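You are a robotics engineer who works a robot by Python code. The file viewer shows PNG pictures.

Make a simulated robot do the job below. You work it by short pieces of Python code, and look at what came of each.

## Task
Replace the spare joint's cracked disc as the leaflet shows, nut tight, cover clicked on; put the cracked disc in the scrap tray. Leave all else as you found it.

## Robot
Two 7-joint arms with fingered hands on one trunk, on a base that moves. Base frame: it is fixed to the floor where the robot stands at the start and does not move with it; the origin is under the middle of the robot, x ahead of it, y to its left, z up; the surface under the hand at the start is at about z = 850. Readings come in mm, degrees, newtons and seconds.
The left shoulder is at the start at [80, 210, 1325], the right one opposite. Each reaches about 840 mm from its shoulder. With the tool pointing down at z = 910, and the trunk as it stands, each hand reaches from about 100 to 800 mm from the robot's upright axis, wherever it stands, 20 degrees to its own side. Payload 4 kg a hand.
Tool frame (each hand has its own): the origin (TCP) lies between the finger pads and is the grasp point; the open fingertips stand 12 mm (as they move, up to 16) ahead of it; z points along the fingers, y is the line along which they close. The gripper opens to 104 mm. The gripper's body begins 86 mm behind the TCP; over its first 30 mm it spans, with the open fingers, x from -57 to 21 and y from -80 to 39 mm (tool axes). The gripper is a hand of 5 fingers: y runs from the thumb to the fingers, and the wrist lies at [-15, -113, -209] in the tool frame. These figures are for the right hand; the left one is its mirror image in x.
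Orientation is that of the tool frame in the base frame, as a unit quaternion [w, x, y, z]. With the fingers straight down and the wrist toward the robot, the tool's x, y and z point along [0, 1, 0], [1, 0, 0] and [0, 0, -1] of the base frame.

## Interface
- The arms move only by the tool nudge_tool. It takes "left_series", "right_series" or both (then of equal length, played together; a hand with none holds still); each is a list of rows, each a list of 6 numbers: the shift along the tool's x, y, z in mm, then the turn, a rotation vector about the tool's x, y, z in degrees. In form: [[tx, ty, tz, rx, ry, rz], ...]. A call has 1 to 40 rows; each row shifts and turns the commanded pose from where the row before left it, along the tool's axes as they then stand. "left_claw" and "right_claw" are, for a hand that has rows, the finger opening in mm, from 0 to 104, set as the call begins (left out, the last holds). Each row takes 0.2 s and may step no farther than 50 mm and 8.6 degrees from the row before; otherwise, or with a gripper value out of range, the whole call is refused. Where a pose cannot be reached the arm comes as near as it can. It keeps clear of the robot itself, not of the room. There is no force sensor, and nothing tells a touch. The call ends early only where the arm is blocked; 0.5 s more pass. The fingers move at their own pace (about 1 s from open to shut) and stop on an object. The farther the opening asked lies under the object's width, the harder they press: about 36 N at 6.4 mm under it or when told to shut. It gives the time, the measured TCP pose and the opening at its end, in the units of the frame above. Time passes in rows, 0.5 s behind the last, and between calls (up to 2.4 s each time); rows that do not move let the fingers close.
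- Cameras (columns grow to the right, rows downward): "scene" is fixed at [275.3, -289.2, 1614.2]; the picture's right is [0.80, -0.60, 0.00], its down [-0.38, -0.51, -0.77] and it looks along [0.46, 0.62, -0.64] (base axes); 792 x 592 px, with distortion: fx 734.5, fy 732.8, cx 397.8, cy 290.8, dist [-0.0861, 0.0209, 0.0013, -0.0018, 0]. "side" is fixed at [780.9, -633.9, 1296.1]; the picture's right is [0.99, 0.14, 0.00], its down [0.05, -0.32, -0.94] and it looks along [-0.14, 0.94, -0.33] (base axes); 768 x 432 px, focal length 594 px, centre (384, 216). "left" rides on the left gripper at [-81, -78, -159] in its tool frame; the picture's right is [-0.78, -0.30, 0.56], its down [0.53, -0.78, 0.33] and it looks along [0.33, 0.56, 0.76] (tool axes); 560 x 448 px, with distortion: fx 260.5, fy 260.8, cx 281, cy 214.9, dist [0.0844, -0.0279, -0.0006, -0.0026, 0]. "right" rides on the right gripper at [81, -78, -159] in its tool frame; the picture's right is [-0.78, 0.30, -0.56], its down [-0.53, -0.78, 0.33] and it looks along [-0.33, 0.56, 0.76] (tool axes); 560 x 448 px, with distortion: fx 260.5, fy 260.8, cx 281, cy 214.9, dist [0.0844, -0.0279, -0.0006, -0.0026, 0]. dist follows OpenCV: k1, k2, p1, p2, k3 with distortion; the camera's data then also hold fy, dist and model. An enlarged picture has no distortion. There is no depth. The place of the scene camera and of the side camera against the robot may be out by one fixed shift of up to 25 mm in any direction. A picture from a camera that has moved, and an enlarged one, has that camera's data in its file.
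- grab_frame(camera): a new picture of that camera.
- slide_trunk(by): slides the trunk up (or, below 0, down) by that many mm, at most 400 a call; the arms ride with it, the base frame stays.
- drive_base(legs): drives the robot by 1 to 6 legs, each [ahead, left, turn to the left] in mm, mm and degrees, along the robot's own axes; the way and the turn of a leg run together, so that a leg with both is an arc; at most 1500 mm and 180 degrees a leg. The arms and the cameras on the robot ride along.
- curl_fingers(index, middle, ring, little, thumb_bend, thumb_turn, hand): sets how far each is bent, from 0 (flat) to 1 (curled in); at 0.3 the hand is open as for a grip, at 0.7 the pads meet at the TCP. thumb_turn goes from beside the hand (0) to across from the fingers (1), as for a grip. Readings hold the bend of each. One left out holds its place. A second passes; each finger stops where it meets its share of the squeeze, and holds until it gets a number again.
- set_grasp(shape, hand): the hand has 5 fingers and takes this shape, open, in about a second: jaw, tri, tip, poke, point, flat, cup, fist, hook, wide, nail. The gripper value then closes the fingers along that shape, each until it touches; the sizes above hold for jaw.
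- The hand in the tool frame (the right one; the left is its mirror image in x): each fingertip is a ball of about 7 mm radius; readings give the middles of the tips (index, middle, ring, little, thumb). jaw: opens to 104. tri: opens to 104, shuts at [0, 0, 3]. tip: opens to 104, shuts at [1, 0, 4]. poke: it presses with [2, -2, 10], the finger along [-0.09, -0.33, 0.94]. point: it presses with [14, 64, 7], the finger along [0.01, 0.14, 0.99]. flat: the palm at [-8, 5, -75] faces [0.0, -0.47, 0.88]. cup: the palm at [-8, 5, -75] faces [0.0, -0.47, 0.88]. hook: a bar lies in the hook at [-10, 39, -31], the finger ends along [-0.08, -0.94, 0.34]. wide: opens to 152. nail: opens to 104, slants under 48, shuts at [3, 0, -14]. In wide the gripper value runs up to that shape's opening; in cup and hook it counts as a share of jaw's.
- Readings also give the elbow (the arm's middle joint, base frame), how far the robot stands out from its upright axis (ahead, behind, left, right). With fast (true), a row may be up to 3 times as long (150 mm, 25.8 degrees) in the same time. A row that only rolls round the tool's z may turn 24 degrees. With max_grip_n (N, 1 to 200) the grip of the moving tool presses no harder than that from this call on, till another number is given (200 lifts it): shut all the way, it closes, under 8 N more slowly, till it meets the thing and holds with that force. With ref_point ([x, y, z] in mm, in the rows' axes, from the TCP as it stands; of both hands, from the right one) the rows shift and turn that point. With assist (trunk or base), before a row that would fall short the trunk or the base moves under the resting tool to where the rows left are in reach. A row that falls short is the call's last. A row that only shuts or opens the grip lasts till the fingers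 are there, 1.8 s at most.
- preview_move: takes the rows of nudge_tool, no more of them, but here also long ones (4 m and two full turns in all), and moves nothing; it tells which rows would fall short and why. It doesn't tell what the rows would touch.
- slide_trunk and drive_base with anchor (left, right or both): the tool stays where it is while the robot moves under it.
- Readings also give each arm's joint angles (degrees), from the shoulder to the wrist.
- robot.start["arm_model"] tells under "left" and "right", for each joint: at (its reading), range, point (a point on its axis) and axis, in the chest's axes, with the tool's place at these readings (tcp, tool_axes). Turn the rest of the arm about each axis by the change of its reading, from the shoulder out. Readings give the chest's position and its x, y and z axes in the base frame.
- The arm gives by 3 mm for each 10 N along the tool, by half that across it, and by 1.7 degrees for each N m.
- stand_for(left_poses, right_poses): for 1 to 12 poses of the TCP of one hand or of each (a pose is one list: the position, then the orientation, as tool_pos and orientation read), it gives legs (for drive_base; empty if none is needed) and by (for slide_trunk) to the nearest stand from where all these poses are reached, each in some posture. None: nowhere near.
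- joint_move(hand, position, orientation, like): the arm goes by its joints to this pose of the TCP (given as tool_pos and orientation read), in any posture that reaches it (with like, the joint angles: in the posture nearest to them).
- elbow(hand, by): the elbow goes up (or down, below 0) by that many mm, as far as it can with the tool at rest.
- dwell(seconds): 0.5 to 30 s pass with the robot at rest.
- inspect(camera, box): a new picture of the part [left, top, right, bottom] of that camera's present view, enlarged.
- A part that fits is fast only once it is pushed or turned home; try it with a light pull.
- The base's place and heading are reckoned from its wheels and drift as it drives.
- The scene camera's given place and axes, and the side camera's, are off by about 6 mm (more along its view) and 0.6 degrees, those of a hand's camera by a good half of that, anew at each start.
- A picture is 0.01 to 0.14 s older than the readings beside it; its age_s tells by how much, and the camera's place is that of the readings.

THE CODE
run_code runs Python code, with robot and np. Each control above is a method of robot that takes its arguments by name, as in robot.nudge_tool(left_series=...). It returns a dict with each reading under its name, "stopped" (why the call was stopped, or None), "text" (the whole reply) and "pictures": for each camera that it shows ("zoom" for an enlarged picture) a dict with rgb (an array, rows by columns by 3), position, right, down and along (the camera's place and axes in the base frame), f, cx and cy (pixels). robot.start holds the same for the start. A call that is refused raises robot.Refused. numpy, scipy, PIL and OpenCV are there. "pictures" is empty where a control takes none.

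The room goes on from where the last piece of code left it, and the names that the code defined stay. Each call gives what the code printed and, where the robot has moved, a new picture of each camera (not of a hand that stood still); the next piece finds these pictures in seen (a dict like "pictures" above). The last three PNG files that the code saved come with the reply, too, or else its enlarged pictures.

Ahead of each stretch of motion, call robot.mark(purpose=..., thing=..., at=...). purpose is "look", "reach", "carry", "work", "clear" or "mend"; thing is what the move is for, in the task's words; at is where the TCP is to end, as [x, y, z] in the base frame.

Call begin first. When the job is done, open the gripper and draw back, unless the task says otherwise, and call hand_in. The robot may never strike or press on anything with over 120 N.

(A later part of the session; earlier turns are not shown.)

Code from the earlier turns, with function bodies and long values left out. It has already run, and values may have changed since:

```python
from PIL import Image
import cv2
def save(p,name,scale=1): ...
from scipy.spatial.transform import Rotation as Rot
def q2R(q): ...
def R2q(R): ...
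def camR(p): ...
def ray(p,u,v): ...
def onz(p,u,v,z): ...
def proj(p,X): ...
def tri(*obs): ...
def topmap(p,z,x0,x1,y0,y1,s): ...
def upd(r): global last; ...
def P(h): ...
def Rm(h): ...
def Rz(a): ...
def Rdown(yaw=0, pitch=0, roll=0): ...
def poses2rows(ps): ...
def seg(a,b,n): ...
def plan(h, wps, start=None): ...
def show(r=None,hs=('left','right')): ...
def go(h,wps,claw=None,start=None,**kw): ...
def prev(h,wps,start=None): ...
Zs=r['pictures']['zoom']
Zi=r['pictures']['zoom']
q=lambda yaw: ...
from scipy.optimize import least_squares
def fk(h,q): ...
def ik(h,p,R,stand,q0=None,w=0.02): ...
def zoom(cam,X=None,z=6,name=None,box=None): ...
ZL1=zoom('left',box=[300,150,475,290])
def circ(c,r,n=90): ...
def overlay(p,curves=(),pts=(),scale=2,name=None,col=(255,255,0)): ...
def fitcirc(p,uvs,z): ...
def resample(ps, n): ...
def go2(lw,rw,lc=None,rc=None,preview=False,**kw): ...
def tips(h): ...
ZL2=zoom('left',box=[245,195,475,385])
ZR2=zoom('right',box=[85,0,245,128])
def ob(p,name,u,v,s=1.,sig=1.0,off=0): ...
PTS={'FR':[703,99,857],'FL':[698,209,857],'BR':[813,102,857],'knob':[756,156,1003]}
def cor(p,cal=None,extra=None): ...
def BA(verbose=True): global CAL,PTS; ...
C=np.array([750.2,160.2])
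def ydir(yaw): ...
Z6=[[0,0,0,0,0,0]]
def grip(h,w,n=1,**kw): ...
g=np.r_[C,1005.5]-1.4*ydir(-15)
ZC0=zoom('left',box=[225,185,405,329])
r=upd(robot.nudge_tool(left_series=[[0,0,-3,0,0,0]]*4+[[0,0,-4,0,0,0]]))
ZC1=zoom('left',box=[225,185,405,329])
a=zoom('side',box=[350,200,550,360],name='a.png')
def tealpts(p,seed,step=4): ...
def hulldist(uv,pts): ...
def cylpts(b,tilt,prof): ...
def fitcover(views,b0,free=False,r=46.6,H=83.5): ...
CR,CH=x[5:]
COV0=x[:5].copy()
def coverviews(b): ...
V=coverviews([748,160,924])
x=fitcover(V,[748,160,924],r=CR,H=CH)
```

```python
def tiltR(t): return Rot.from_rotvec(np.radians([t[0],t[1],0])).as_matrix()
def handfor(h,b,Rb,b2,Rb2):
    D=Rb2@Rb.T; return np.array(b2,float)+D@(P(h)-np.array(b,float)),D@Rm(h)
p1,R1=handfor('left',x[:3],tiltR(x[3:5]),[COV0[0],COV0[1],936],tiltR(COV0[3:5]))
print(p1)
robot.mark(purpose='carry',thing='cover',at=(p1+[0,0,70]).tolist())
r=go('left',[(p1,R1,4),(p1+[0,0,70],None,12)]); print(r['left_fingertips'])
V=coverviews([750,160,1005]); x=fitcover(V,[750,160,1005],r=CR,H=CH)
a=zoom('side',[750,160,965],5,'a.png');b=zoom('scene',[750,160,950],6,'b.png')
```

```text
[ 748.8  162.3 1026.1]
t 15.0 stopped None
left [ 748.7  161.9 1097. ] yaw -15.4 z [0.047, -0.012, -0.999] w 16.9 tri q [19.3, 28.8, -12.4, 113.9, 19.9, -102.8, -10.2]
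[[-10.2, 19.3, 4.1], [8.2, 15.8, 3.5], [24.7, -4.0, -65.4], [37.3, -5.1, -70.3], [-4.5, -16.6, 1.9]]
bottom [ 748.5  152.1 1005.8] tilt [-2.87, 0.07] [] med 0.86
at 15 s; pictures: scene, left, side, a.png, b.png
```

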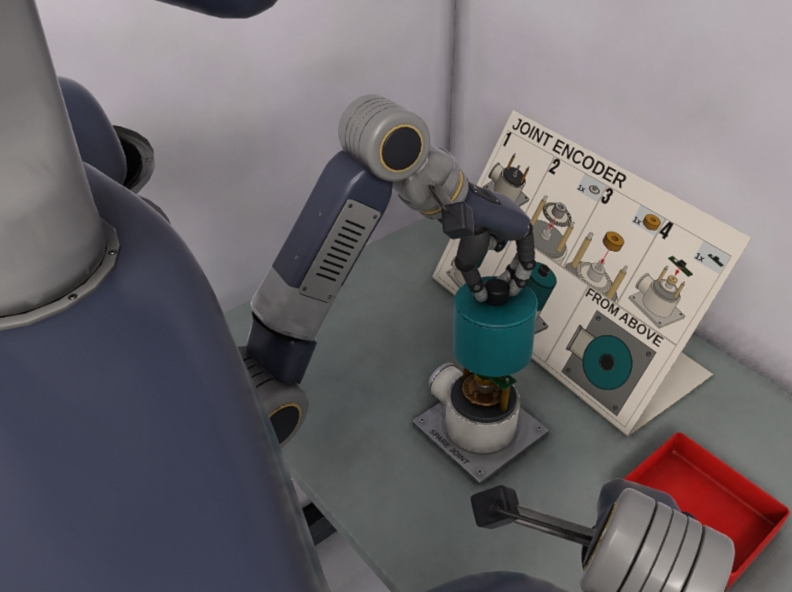

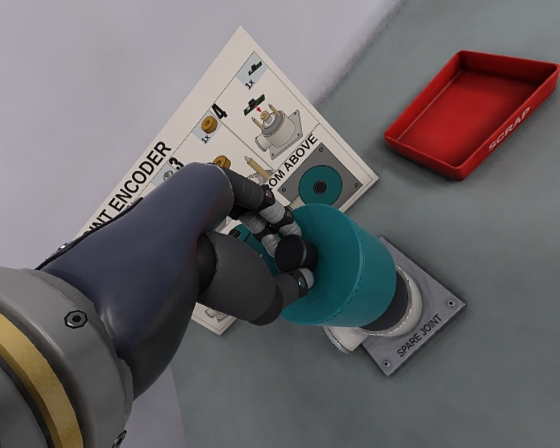

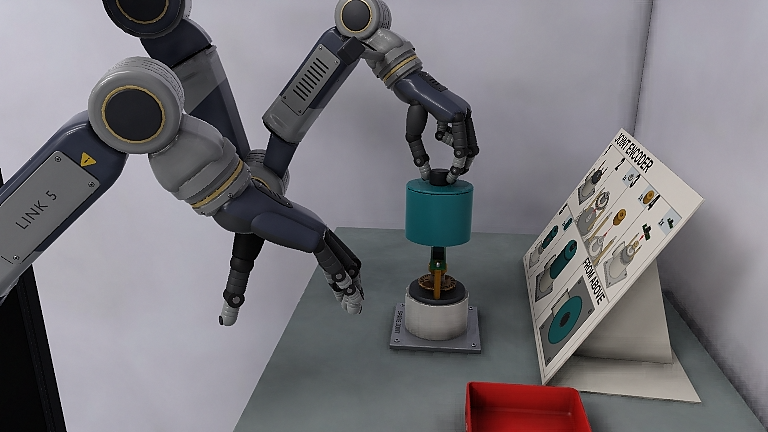

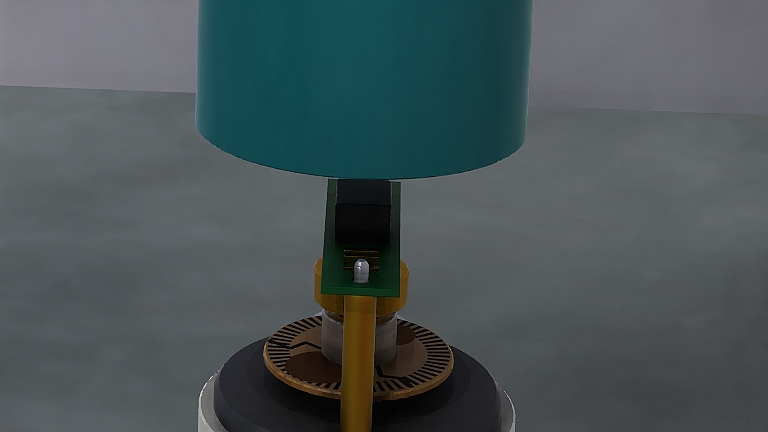

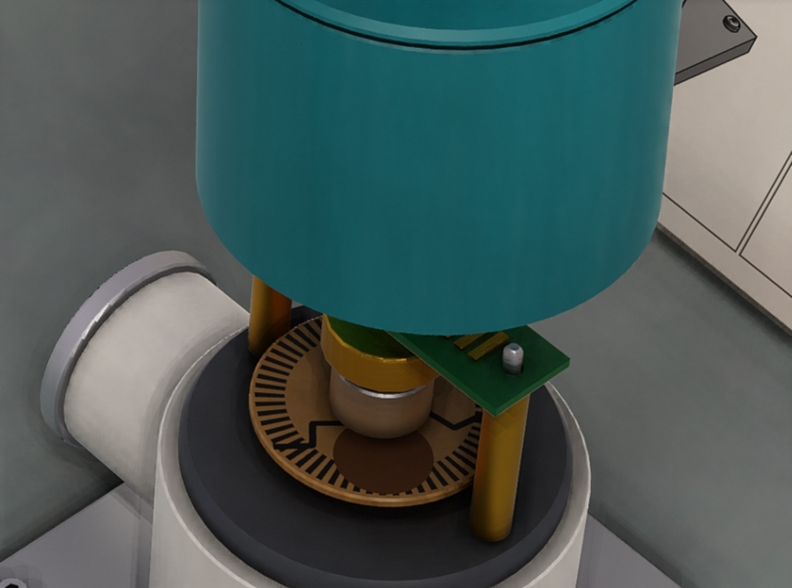

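```python
Rb=tiltR(x[3:5]-COV0[3:5]*0.5)
pa,Ra=handfor('left',x[:3],Rb,[742,215,1010],np.eye(3))
pb,Rb2=handfor('left',x[:3],Rb,[725,320,975],Rz(10))
pc,Rc=handfor('left',x[:3],Rb,[720,352,900],Rz(15))
pd,Rd=handfor('left',x[:3],Rb,[720,352,860],Rz(15))
W=[(pa,Ra,22),(pb,Rb2,28),(pc,Rc,28),(pd,Rd,14)]
r=prev('left',W)
if 'every row is in reach' in r['text']:
    robot.mark(purpose='carry',thing='cover',at=(pd-[0,0,10]).tolist())
    r=go('left',W); print(r['left_fingertips'])
    V=coverviews([720,352,860]); x=fitcover(V[1:],[720,352,860],r=CR,H=CH)
    Image.fromarray(np.vstack([overlay(cor(p),cylpts(x[:3],x[3:5],[(CR,0),(CR,CH-1.5)]),scale=760/p['rgb'].shape[1])[:,:760] for p in V])).save('a.png')
```

```text
14 every row is in reach
left fingertips at the last pose, as now bent (base frame): [[738.0, 348.0, 948.0], [735.0, 366.0, 949.0], [713.0, 380.0, 1018.0], [712.0, 391.0, 1024.0], [702.0, 353.0, 949.0]]
t 18.3 stopped None
left [720.  357.3 950.9] yaw -0.2 z [0.034, 0.048, -0.998] w 16.9 tri q [38.7, 13.8, -0.7, 97.8, 21.5, -78.6, -36.8]
[[-9.3, 17.7, 3.8], [7.4, 16.6, 4.2], [24.7, -4.0, -65.4], [37.3, -5.1, -70.3], [1.0, -17.5, 2.5]]
bottom [717.9 357.5 863.5] tilt [1.25, 1.91] [] med 0.31
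at 18 s; pictures: scene, left, side, a.png
```

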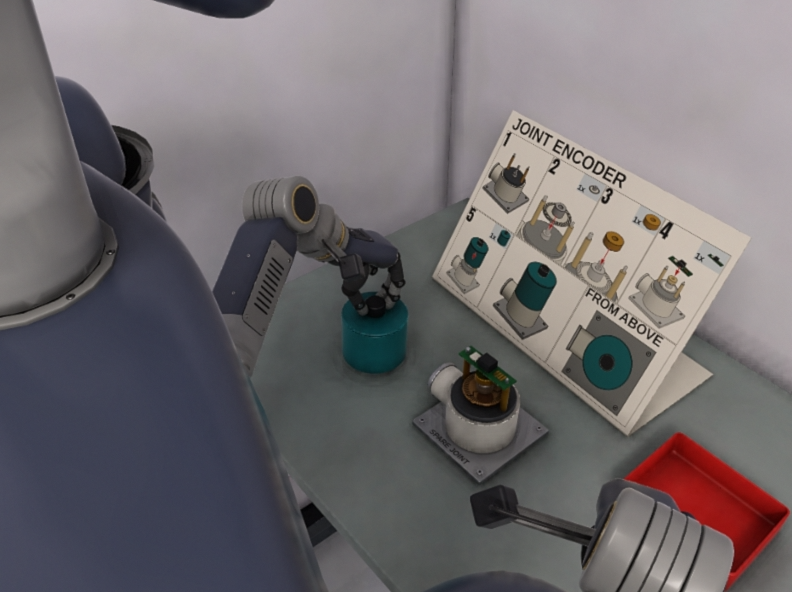

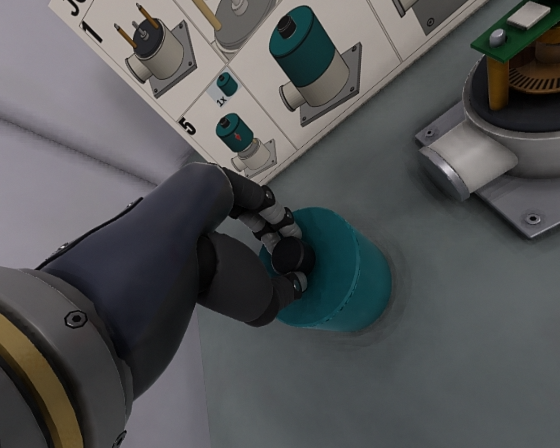

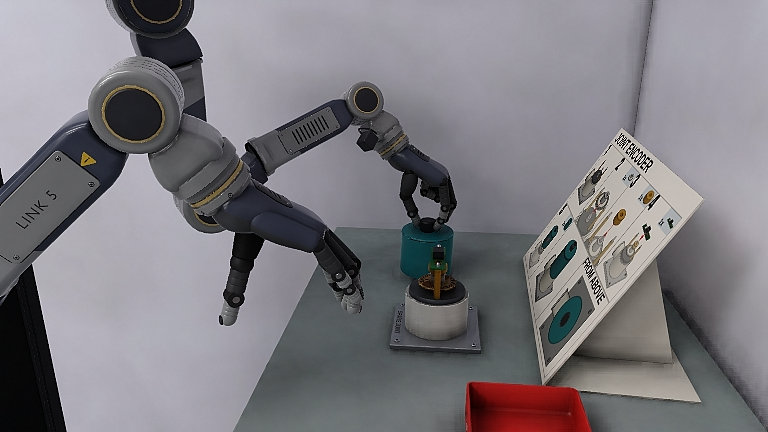

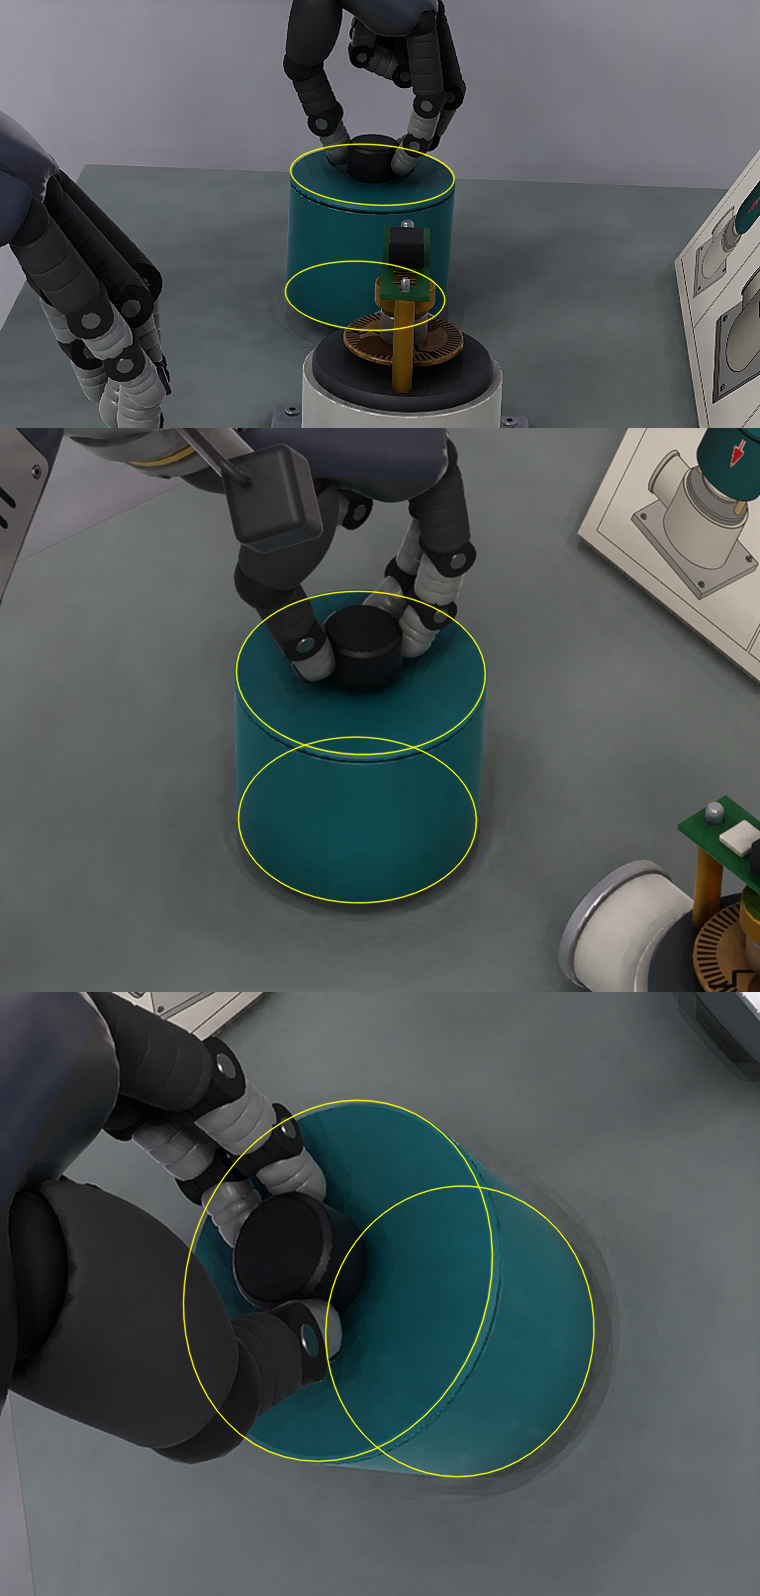

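```python
pe,Re=handfor('left',x[:3],tiltR(x[3:5]*0.7),[x[0]+1,x[1]-1,851],np.eye(3))
r=go('left',[(pe,Re,3.5)]); print(r['left_fingertips'])
robot.mark(purpose='clear',thing='cover',at=P('left').tolist())
r=grip('left',46,2)
ZLb=zoom('left',box=[410,0,560,120]); save(ZLb,'a.png',1.5)
ZSb=zoom('scene',[750,160,950],6); save(ZSb,'b.png',1.5)
ZIb=zoom('side',[750,160,950],6); ZRb=zoom('right',[750,160,950],5)
Image.fromarray(np.vstack([cv2.resize(ZIb['rgb'],None,fx=1.5,fy=1.5,interpolation=cv2.INTER_CUBIC)[:,:1120],cv2.resize(ZRb['rgb'],None,fx=2,fy=2,interpolation=cv2.INTER_CUBIC)])).save('c.png')
```

```text
t 19.4 stopped None
left [717.3 358.4 940.7] yaw -0.2 z [0.061, 0.032, -0.998] w 17.4 tri q [39.3, 12.3, 0.0, 96.7, 23.7, -75.8, -38.8]
[[-9.3, 17.7, 3.8], [7.4, 16.6, 4.2], [24.7, -4.0, -65.4], [37.3, -5.1, -70.3], [-0.5, -16.3, 2.3]]
t 21.1 stopped None
left [718.7 357.2 941.2] yaw -0.1 z [0.058, 0.032, -0.998] w 47.4 tri q [39.3, 12.3, 0.0, 96.6, 23.7, -75.8, -38.8]
[[-8.4, 30.3, 4.4], [8.7, 30.4, 4.4], [-0.8, -32.6, 2.4]]
at 21 s; pictures: scene, left, side, a.png, b.png, c.png
```

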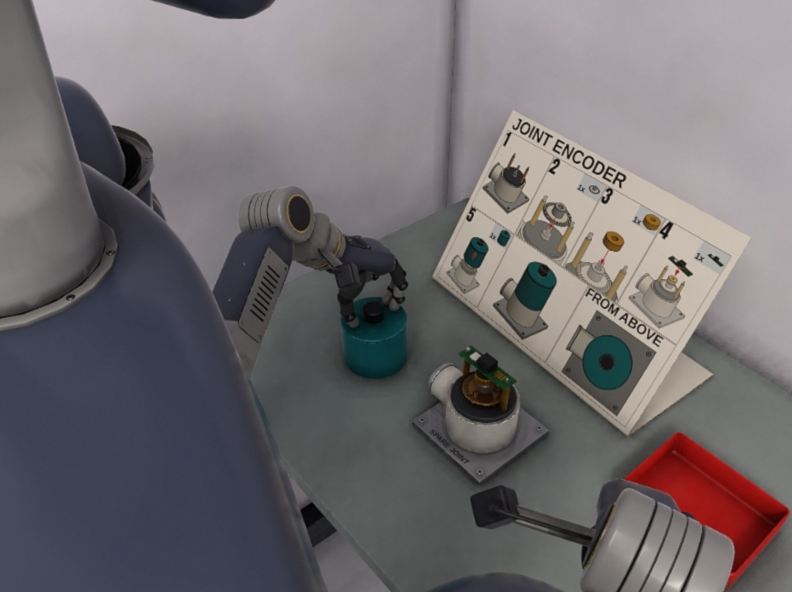

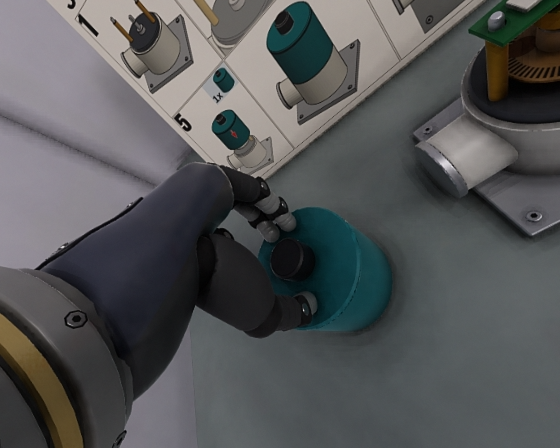

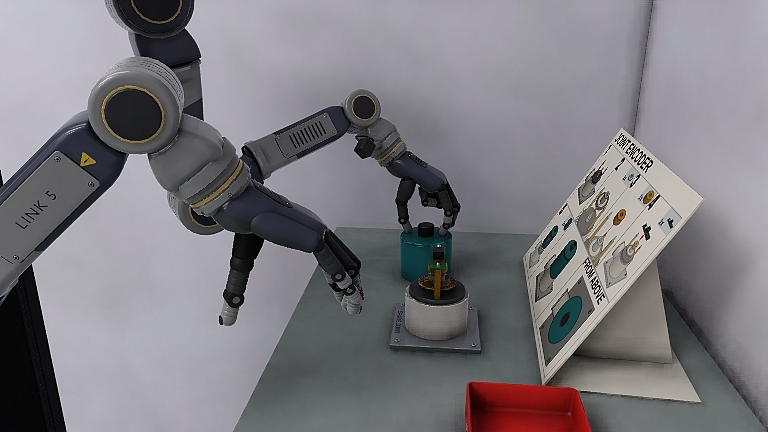

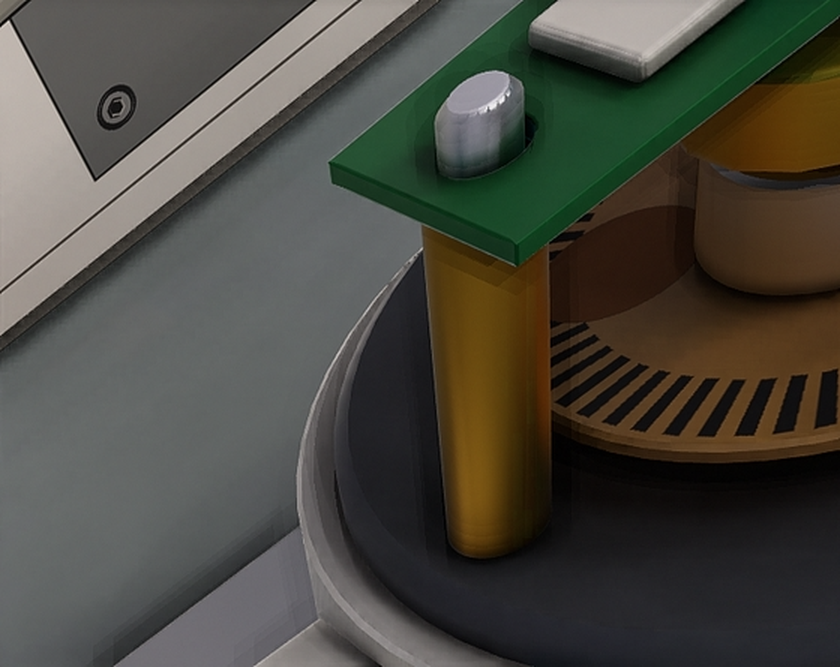

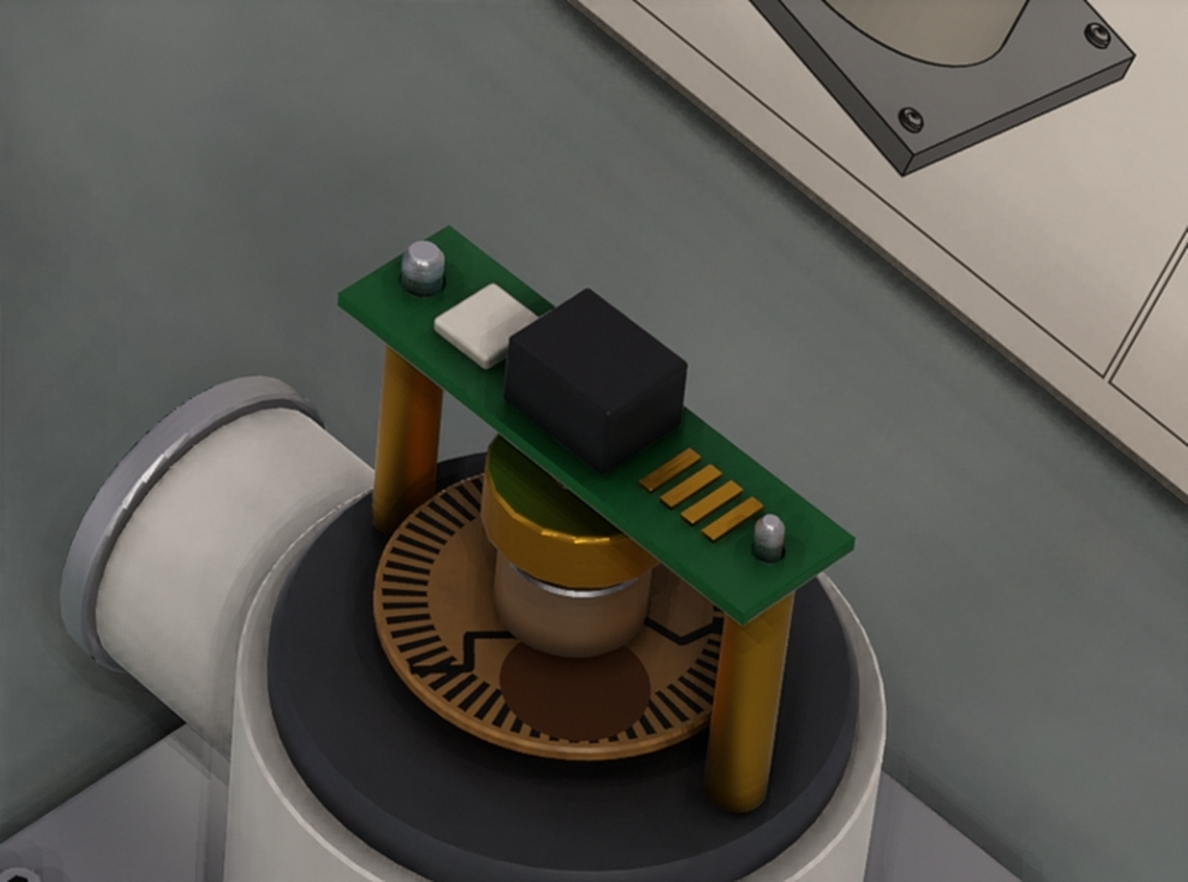

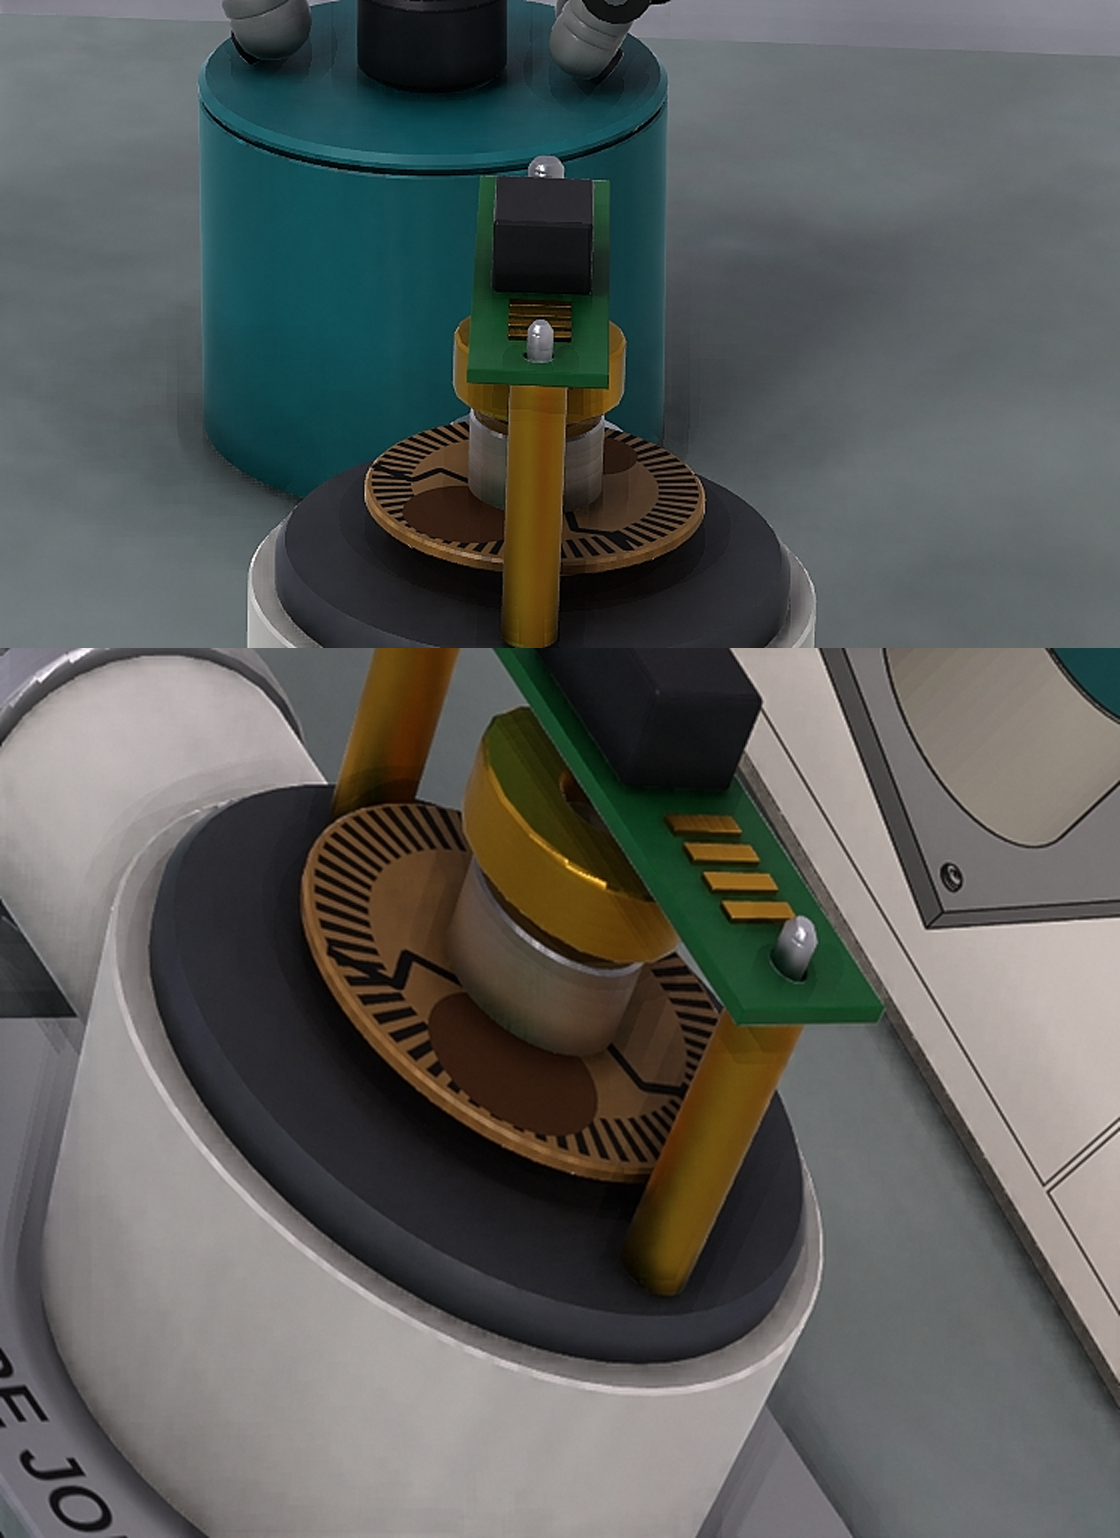

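```python
for n,uv in dict(pinL=(424,252),pinR=(769,521),bFL=(338,293),bBL=(447,226),bBR=(854,540),bFR=(744,611),kFL=(509,338),kBL=(589,289),kBR=(687,364),kFR=(608,412)).items(): ob(ZSb,n,*uv,1.5,1.5)
for n,uv in dict(pinR=(540,323),pinL=(546,161),bFR=(468,373),bBR=(609,377),bFL=(481,176),bBL=(609,180),kFR=(494,221),kBR=(593,223),kFL=(497,178),kBL=(593,179)).items(): ob(ZIb,n,*uv,1.5,1.5)
for n,uv in dict(pinR=(800,922),bFR=(739,1008),bBR=(883,1005),kFR=(657,697),kBR=(761,701)).items(): ob(ZRb,n,*uv,2,1.5,648)
for n,uv in dict(pinL=(480,92),bFL=(516,243),bBL=(329,162)).items(): ob(ZLb,n,*uv,1.5,2)
BA()
bc=np.mean([PTS[k] for k in('bFL','bBL','bBR','bFR')],0); print('board centre',bc,'pins mid',(PTS['pinL']+PTS['pinR'])/2,np.linalg.norm(PTS['pinL']-PTS['pinR']))
d=PTS['pinL']-PTS['pinR']; print('yaw',np.degrees(np.arctan2(-d[0],d[1])))
C=((PTS['pinL']+PTS['pinR'])/2)[:2]
def cc(z,r,c=None): return circ(np.r_[C if c is None else c,z],r)
cur=[cc(914.5,46.5),cc(922.5,42),cc(932,28),cc(946,11),cc(949,14),cc(958,14)]
overlay(cor(ZSb),cur,scale=1.5,name='a.png');overlay(cor(ZIb),cur,scale=1.5,name='b.png');overlay(cor(ZRb),cur,scale=2,name='c.png')
```

```text
scene [-0.18, -7.03, 1.39, 0.27, 0.21, 0.42]
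side [5.55, -12.48, -10.62, -0.16, 0.01, 0.16]
left [-3.5, 1.43, -3.04, -0.48, 0.04, 0.26]
right [0.89, 2.0, -3.51, 0.07, 0.13, -0.17]
BR [806.8 107.5 861.3] +- [0.9 0.8 1.3]
FL [692.1 212.7 862. ] +- [0.7 1.  1.4]
FR [696.9 102.9 861.5] +- [0.7 0.8 1.3]
bBL [759.2 200.7 969.7] +- [0.5 0.6 0.7]
bBR [762.7 120.7 969.6] +- [0.5 0.6 0.7]
bFL [737.6 199.7 969.8] +- [0.5 0.6 0.7]
bFR [741.3 120.  969.4] +- [0.5 0.6 0.7]
kBL [757.5 169.8 982.3] +- [0.5 0.6 0.7]
kBR [758.3 150.6 982.3] +- [0.5 0.6 0.6]
kFL [742.1 169.4 981.9] +- [0.5 0.6 0.7]
kFR [743.  149.7 982.3] +- [0.4 0.6 0.6]
knob [ 750.4  160.2 1009.6] +- [0.4 0.5 0.6]
pinL [748.8 194.5 975.2] +- [0.5 0.6 0.6]
pinR [751.6 126.6 975.3] +- [0.5 0.6 0.6]
rms 0.46804078532175736 worst [('scene', 'tip', [-1.7, -0.9]), ('right', 'kFR', [-0.5, -1.4]), ('scene', 'tip', [1.3, 0.0]), ('scene', 'kFR', [0.9, 1.1])]
board centre [750.2 160.3 969.6] pins mid [750.2 160.5 975.3] 68.00903027310983
yaw 2.3267452808928213
at 21 s; pictures: a.png, b.png, c.png
```

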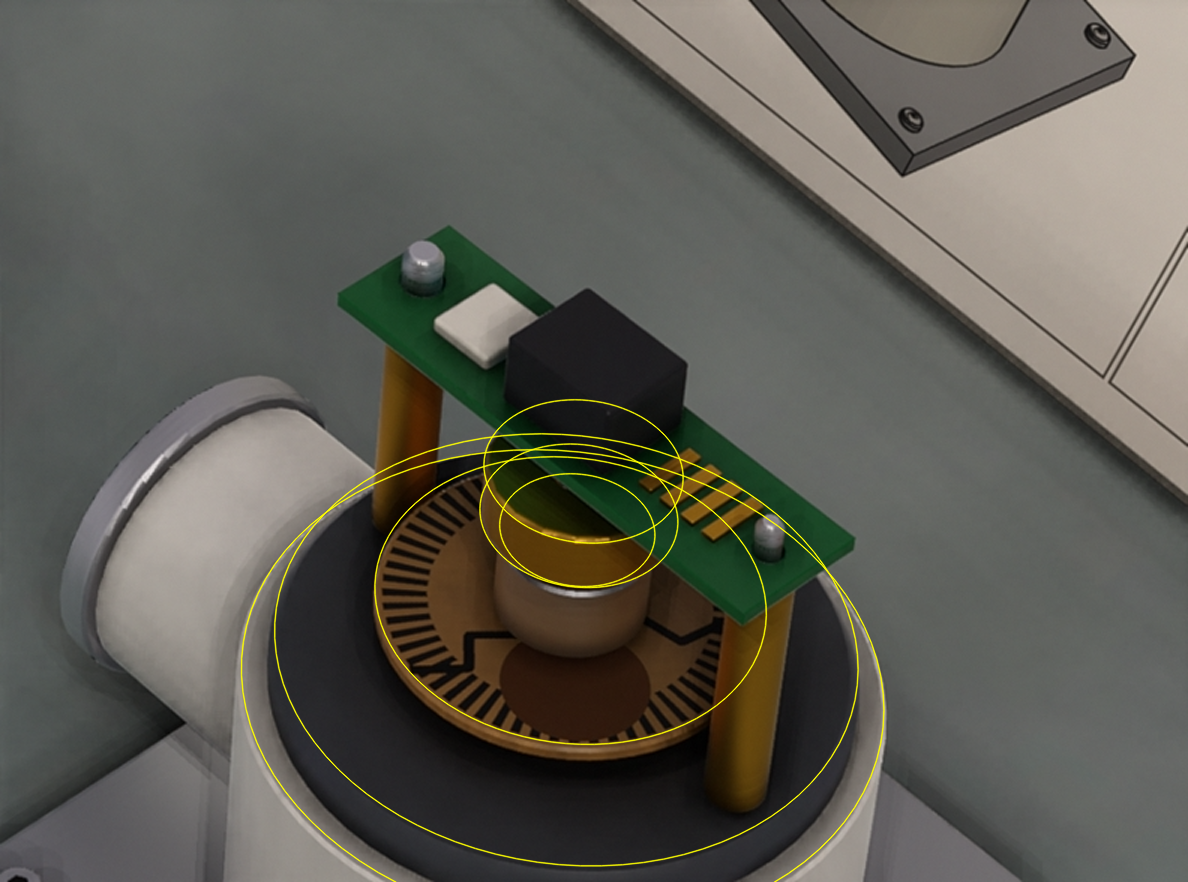

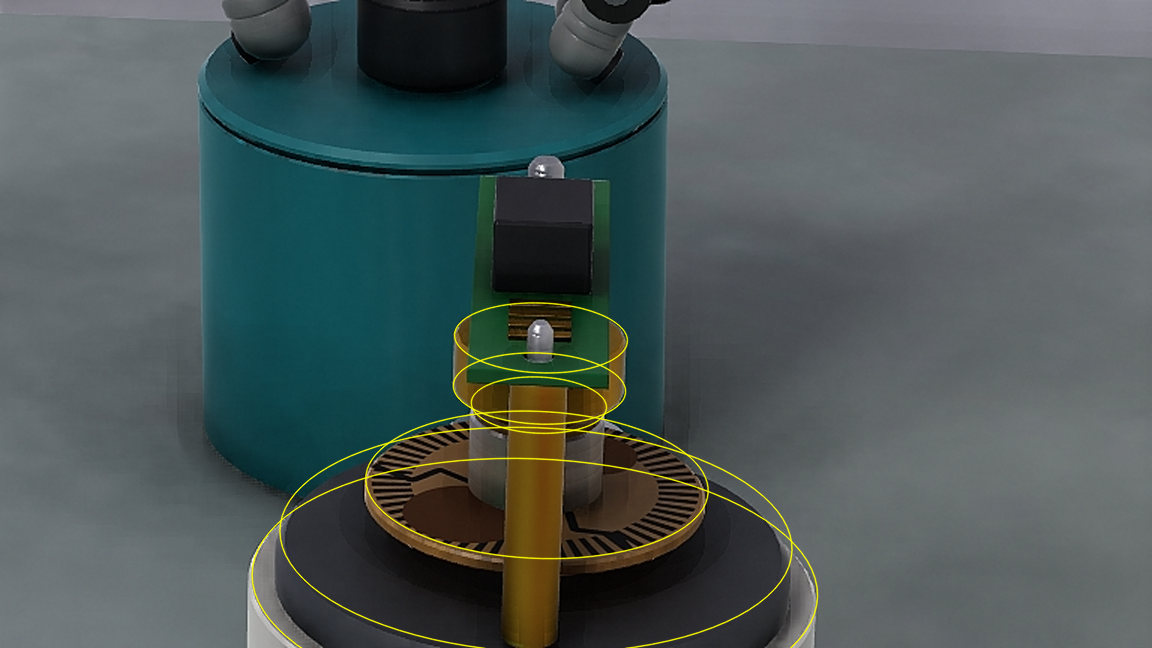

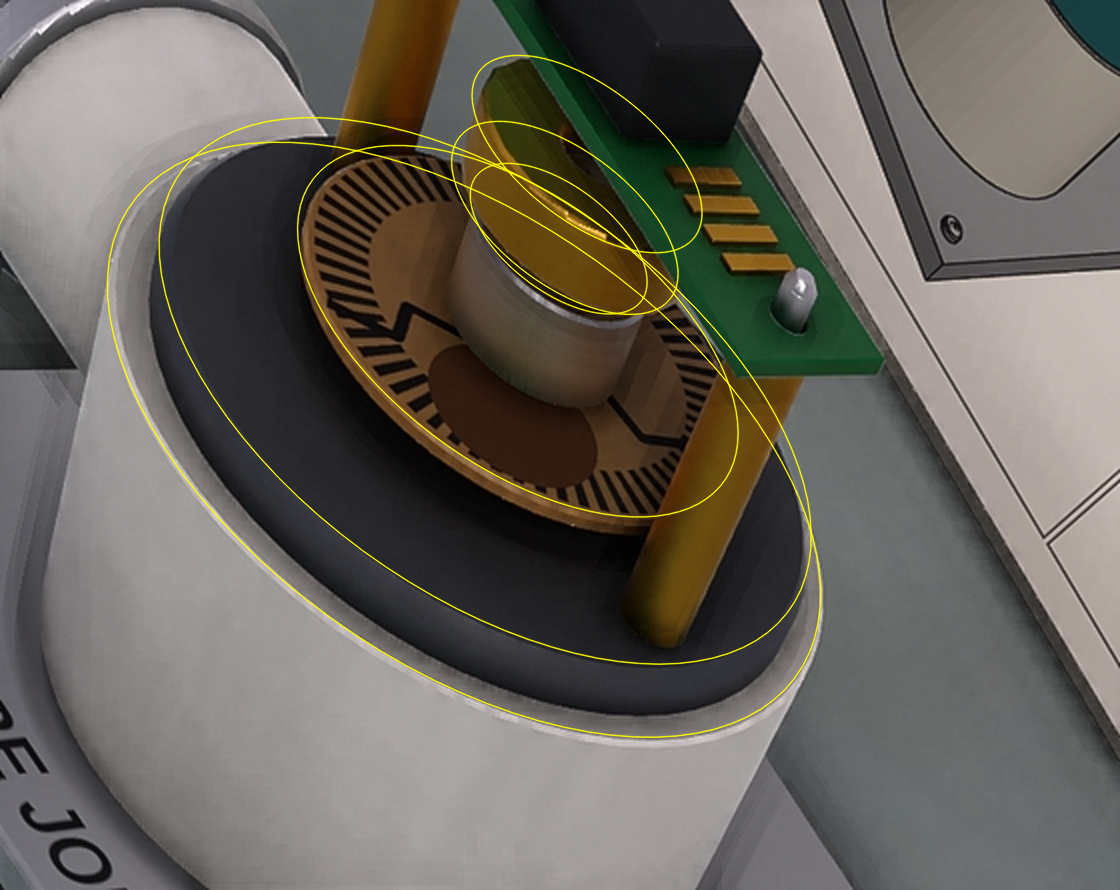

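```python
C=np.array([750.2,160.3]); YAW=2.4
print(Rdown(0,-3)[:,2])
W=[(P('left')+[0,0,35],None,14),([735,290,1020],Rdown(0,-3),30),(np.r_[C,1020],Rdown(YAW,-3),28)]
robot.mark(purpose='reach',thing='sensor board',at=np.r_[C,1020].tolist())
r=go('left',W)
r=upd(robot.set_grasp(shape='tip',hand='left')); print(r['left_fingertips'],r['left_bend'])
r=go('left',[(np.r_[C,1000],Rdown(YAW,-3),5)],claw=34); print(r['left_fingertips'],tips('left')[[0,4]])
ZL3=zoom('left',box=[225,185,395,321]); overlay(cor(ZL3),pts=[PTS[k] for k in('bFL','bBL','bBR','bFR','kFL','kBL','kBR','kFR','pinL','pinR')]+list(tips('left')[[0,4]]),name='a.png')
ZI3=zoom('side',[750,160,985],6); overlay(cor(ZI3),pts=list(tips('left')[[0,4]]),scale=1.5,name='b.png')
ZS3=zoom('scene',[750,160,985],6); overlay(cor(ZS3),pts=list(tips('left')[[0,4]]),scale=1.5,name='c.png')
```

```text
[ 0.1  0.  -1. ]
t 23.8 stopped None
left [ 749.4  161.9 1018.5] yaw 2.3 z [0.051, 0.004, -0.999] w 46.2 tri q [14.7, 13.9, -14.6, 112.8, 1.3, -86.2, 3.7]
[[0.2, 58.3, 1.8], [8.5, -4.5, -44.9], [25.4, -7.3, -54.8], [36.2, -7.8, -61.9], [-0.2, -59.8, 1.9]] [0.3, 0.92, 0.95, 0.96, 0.35, 0.98]
t 26.0 stopped None
left [ 749.5  159.9 1000.9] yaw 2.2 z [0.051, 0.004, -0.999] w 40.1 tip q [14.5, 11.9, -14.7, 110.9, 0.8, -82.4, 3.6]
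[[-1.8, 24.9, 2.7], [9.2, -3.9, -48.1], [24.9, -7.3, -55.8], [36.2, -7.8, -61.9], [0.0, -26.1, 3.2]] [[774.6 159.1 999.5]
 [723.6 158.9 996.4]]
at 26 s; pictures: scene, left, side, a.png, b.png, c.png
```

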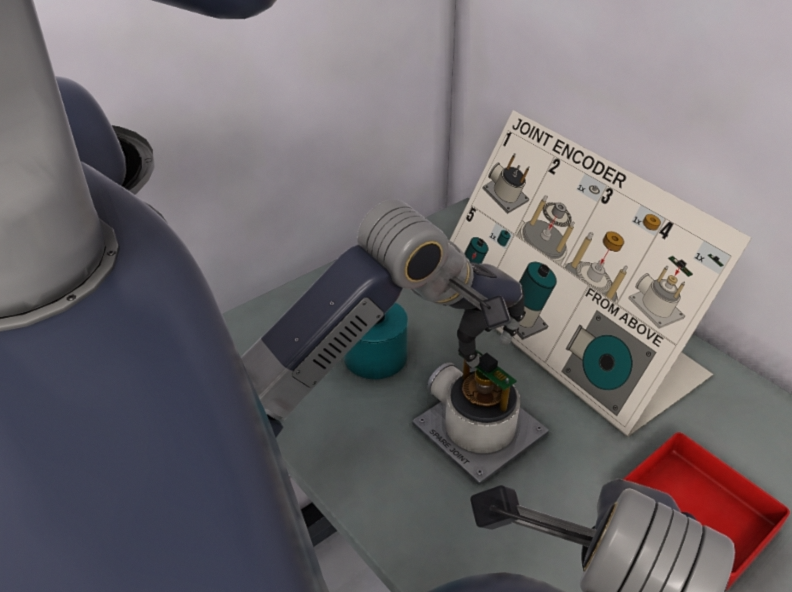

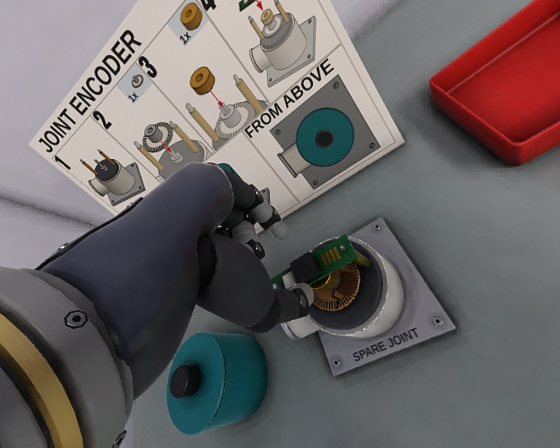

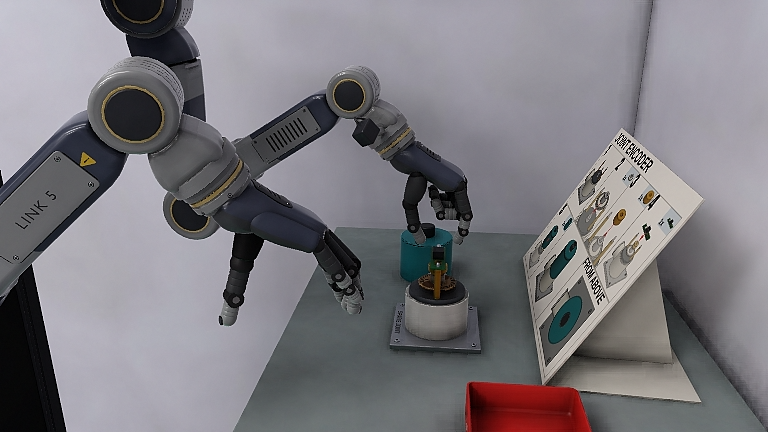

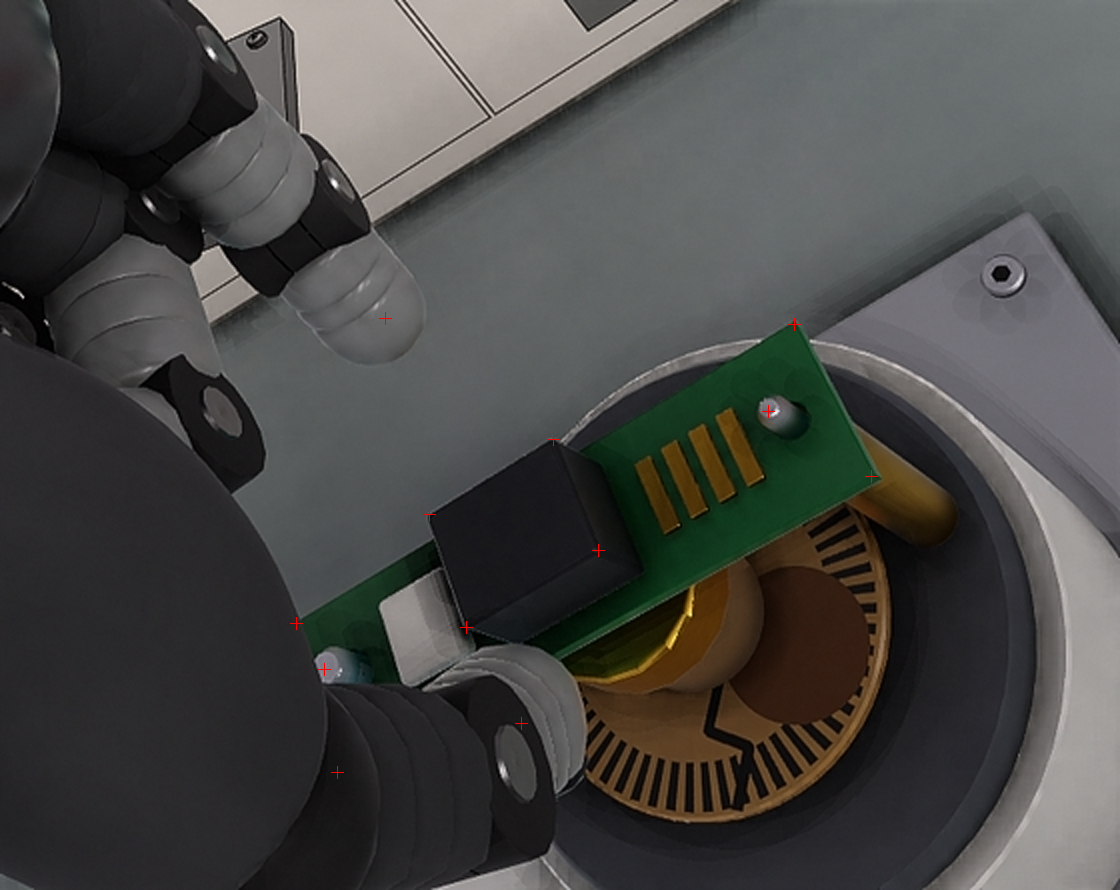

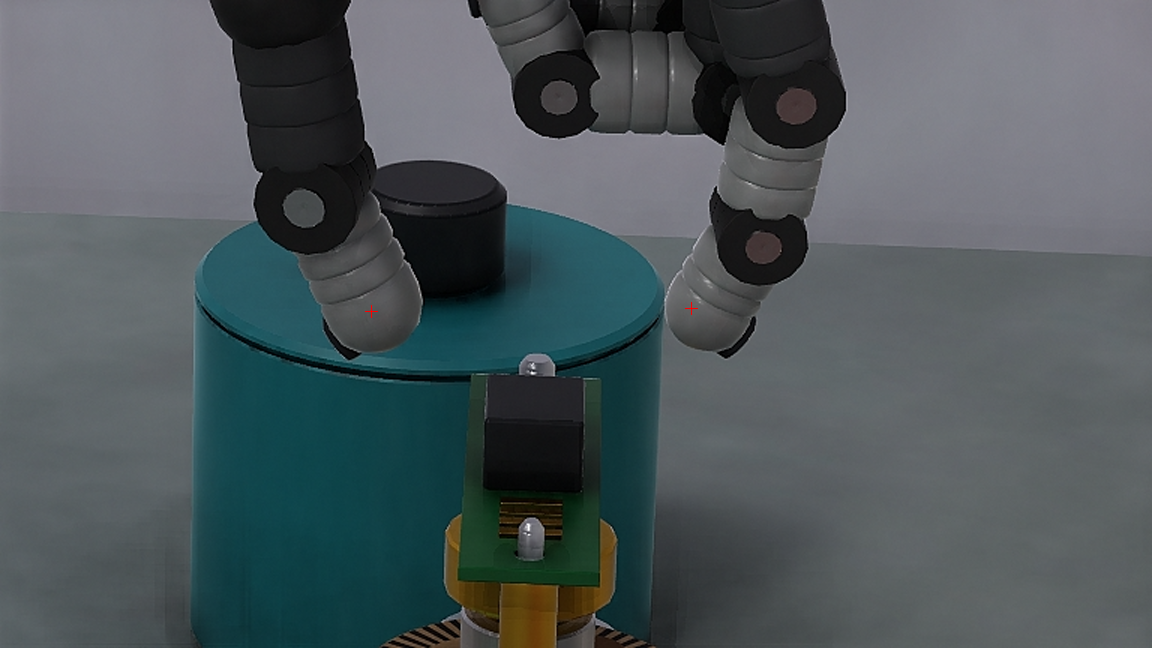

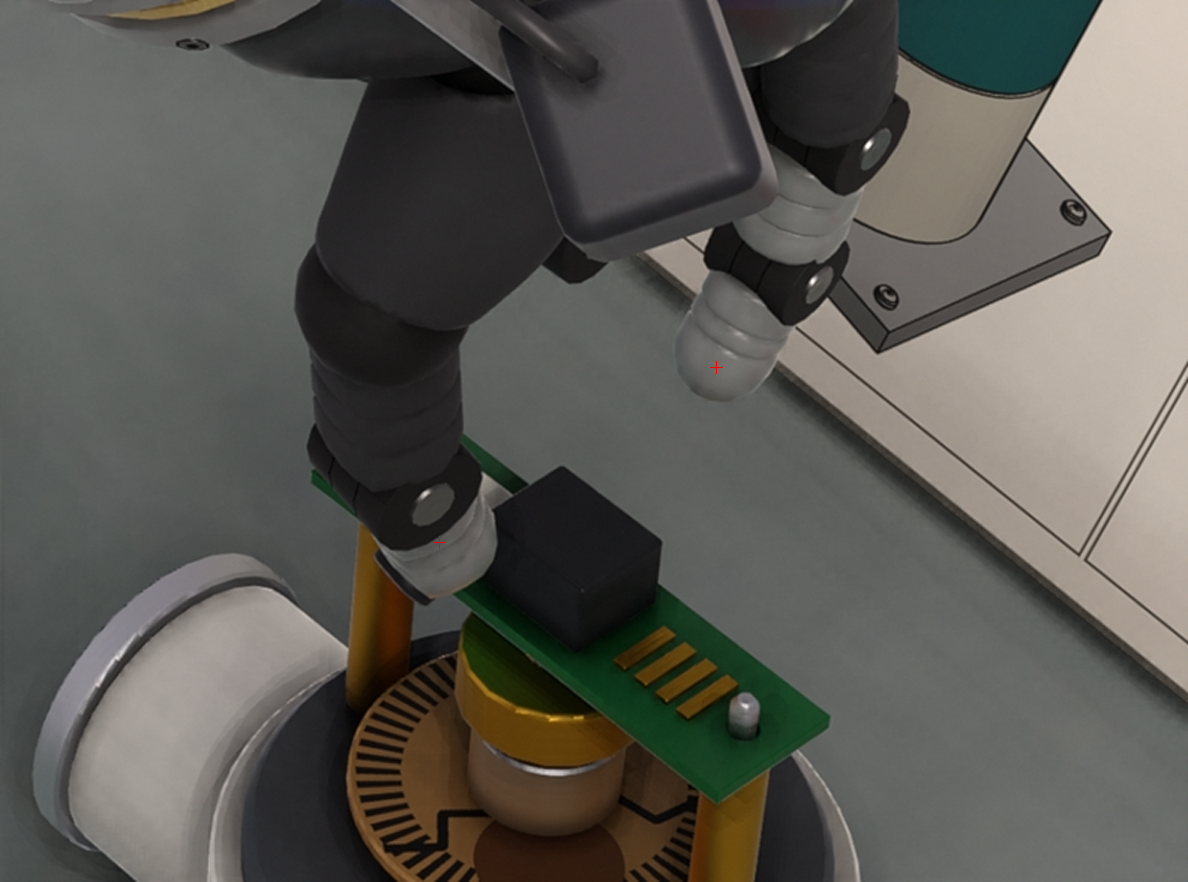

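```python
g=np.r_[C+[0.3,0.8],981.3]
robot.mark(purpose='reach',thing='sensor board',at=g.tolist())
r=go('left',[(g+[0,0,6],Rdown(YAW,-0.5),7),(g,None,4)],claw=28); print(r['left_fingertips'],tips('left')[[0,4]])
a=zoom('side',[750,160,985],6); overlay(cor(a),pts=list(tips('left')[[0,4]]),scale=1.5,name='b.png')
```

```text
t 27.3 stopped None
left [751.1 160.5 981.7] yaw 2.7 z [0.011, -0.003, -1.0] w 28.1 tip q [14.5, 11.7, -14.5, 107.8, 0.9, -81.3, 3.9]
[[-0.3, 20.7, 4.4], [9.1, -3.9, -47.5], [25.3, -7.3, -55.1], [36.2, -7.8, -61.9], [0.0, -22.1, 3.9]] [[771.8 161.2 977.5]
 [729.1 159.5 977.6]]
at 27 s; pictures: scene, left, side, b.png
```

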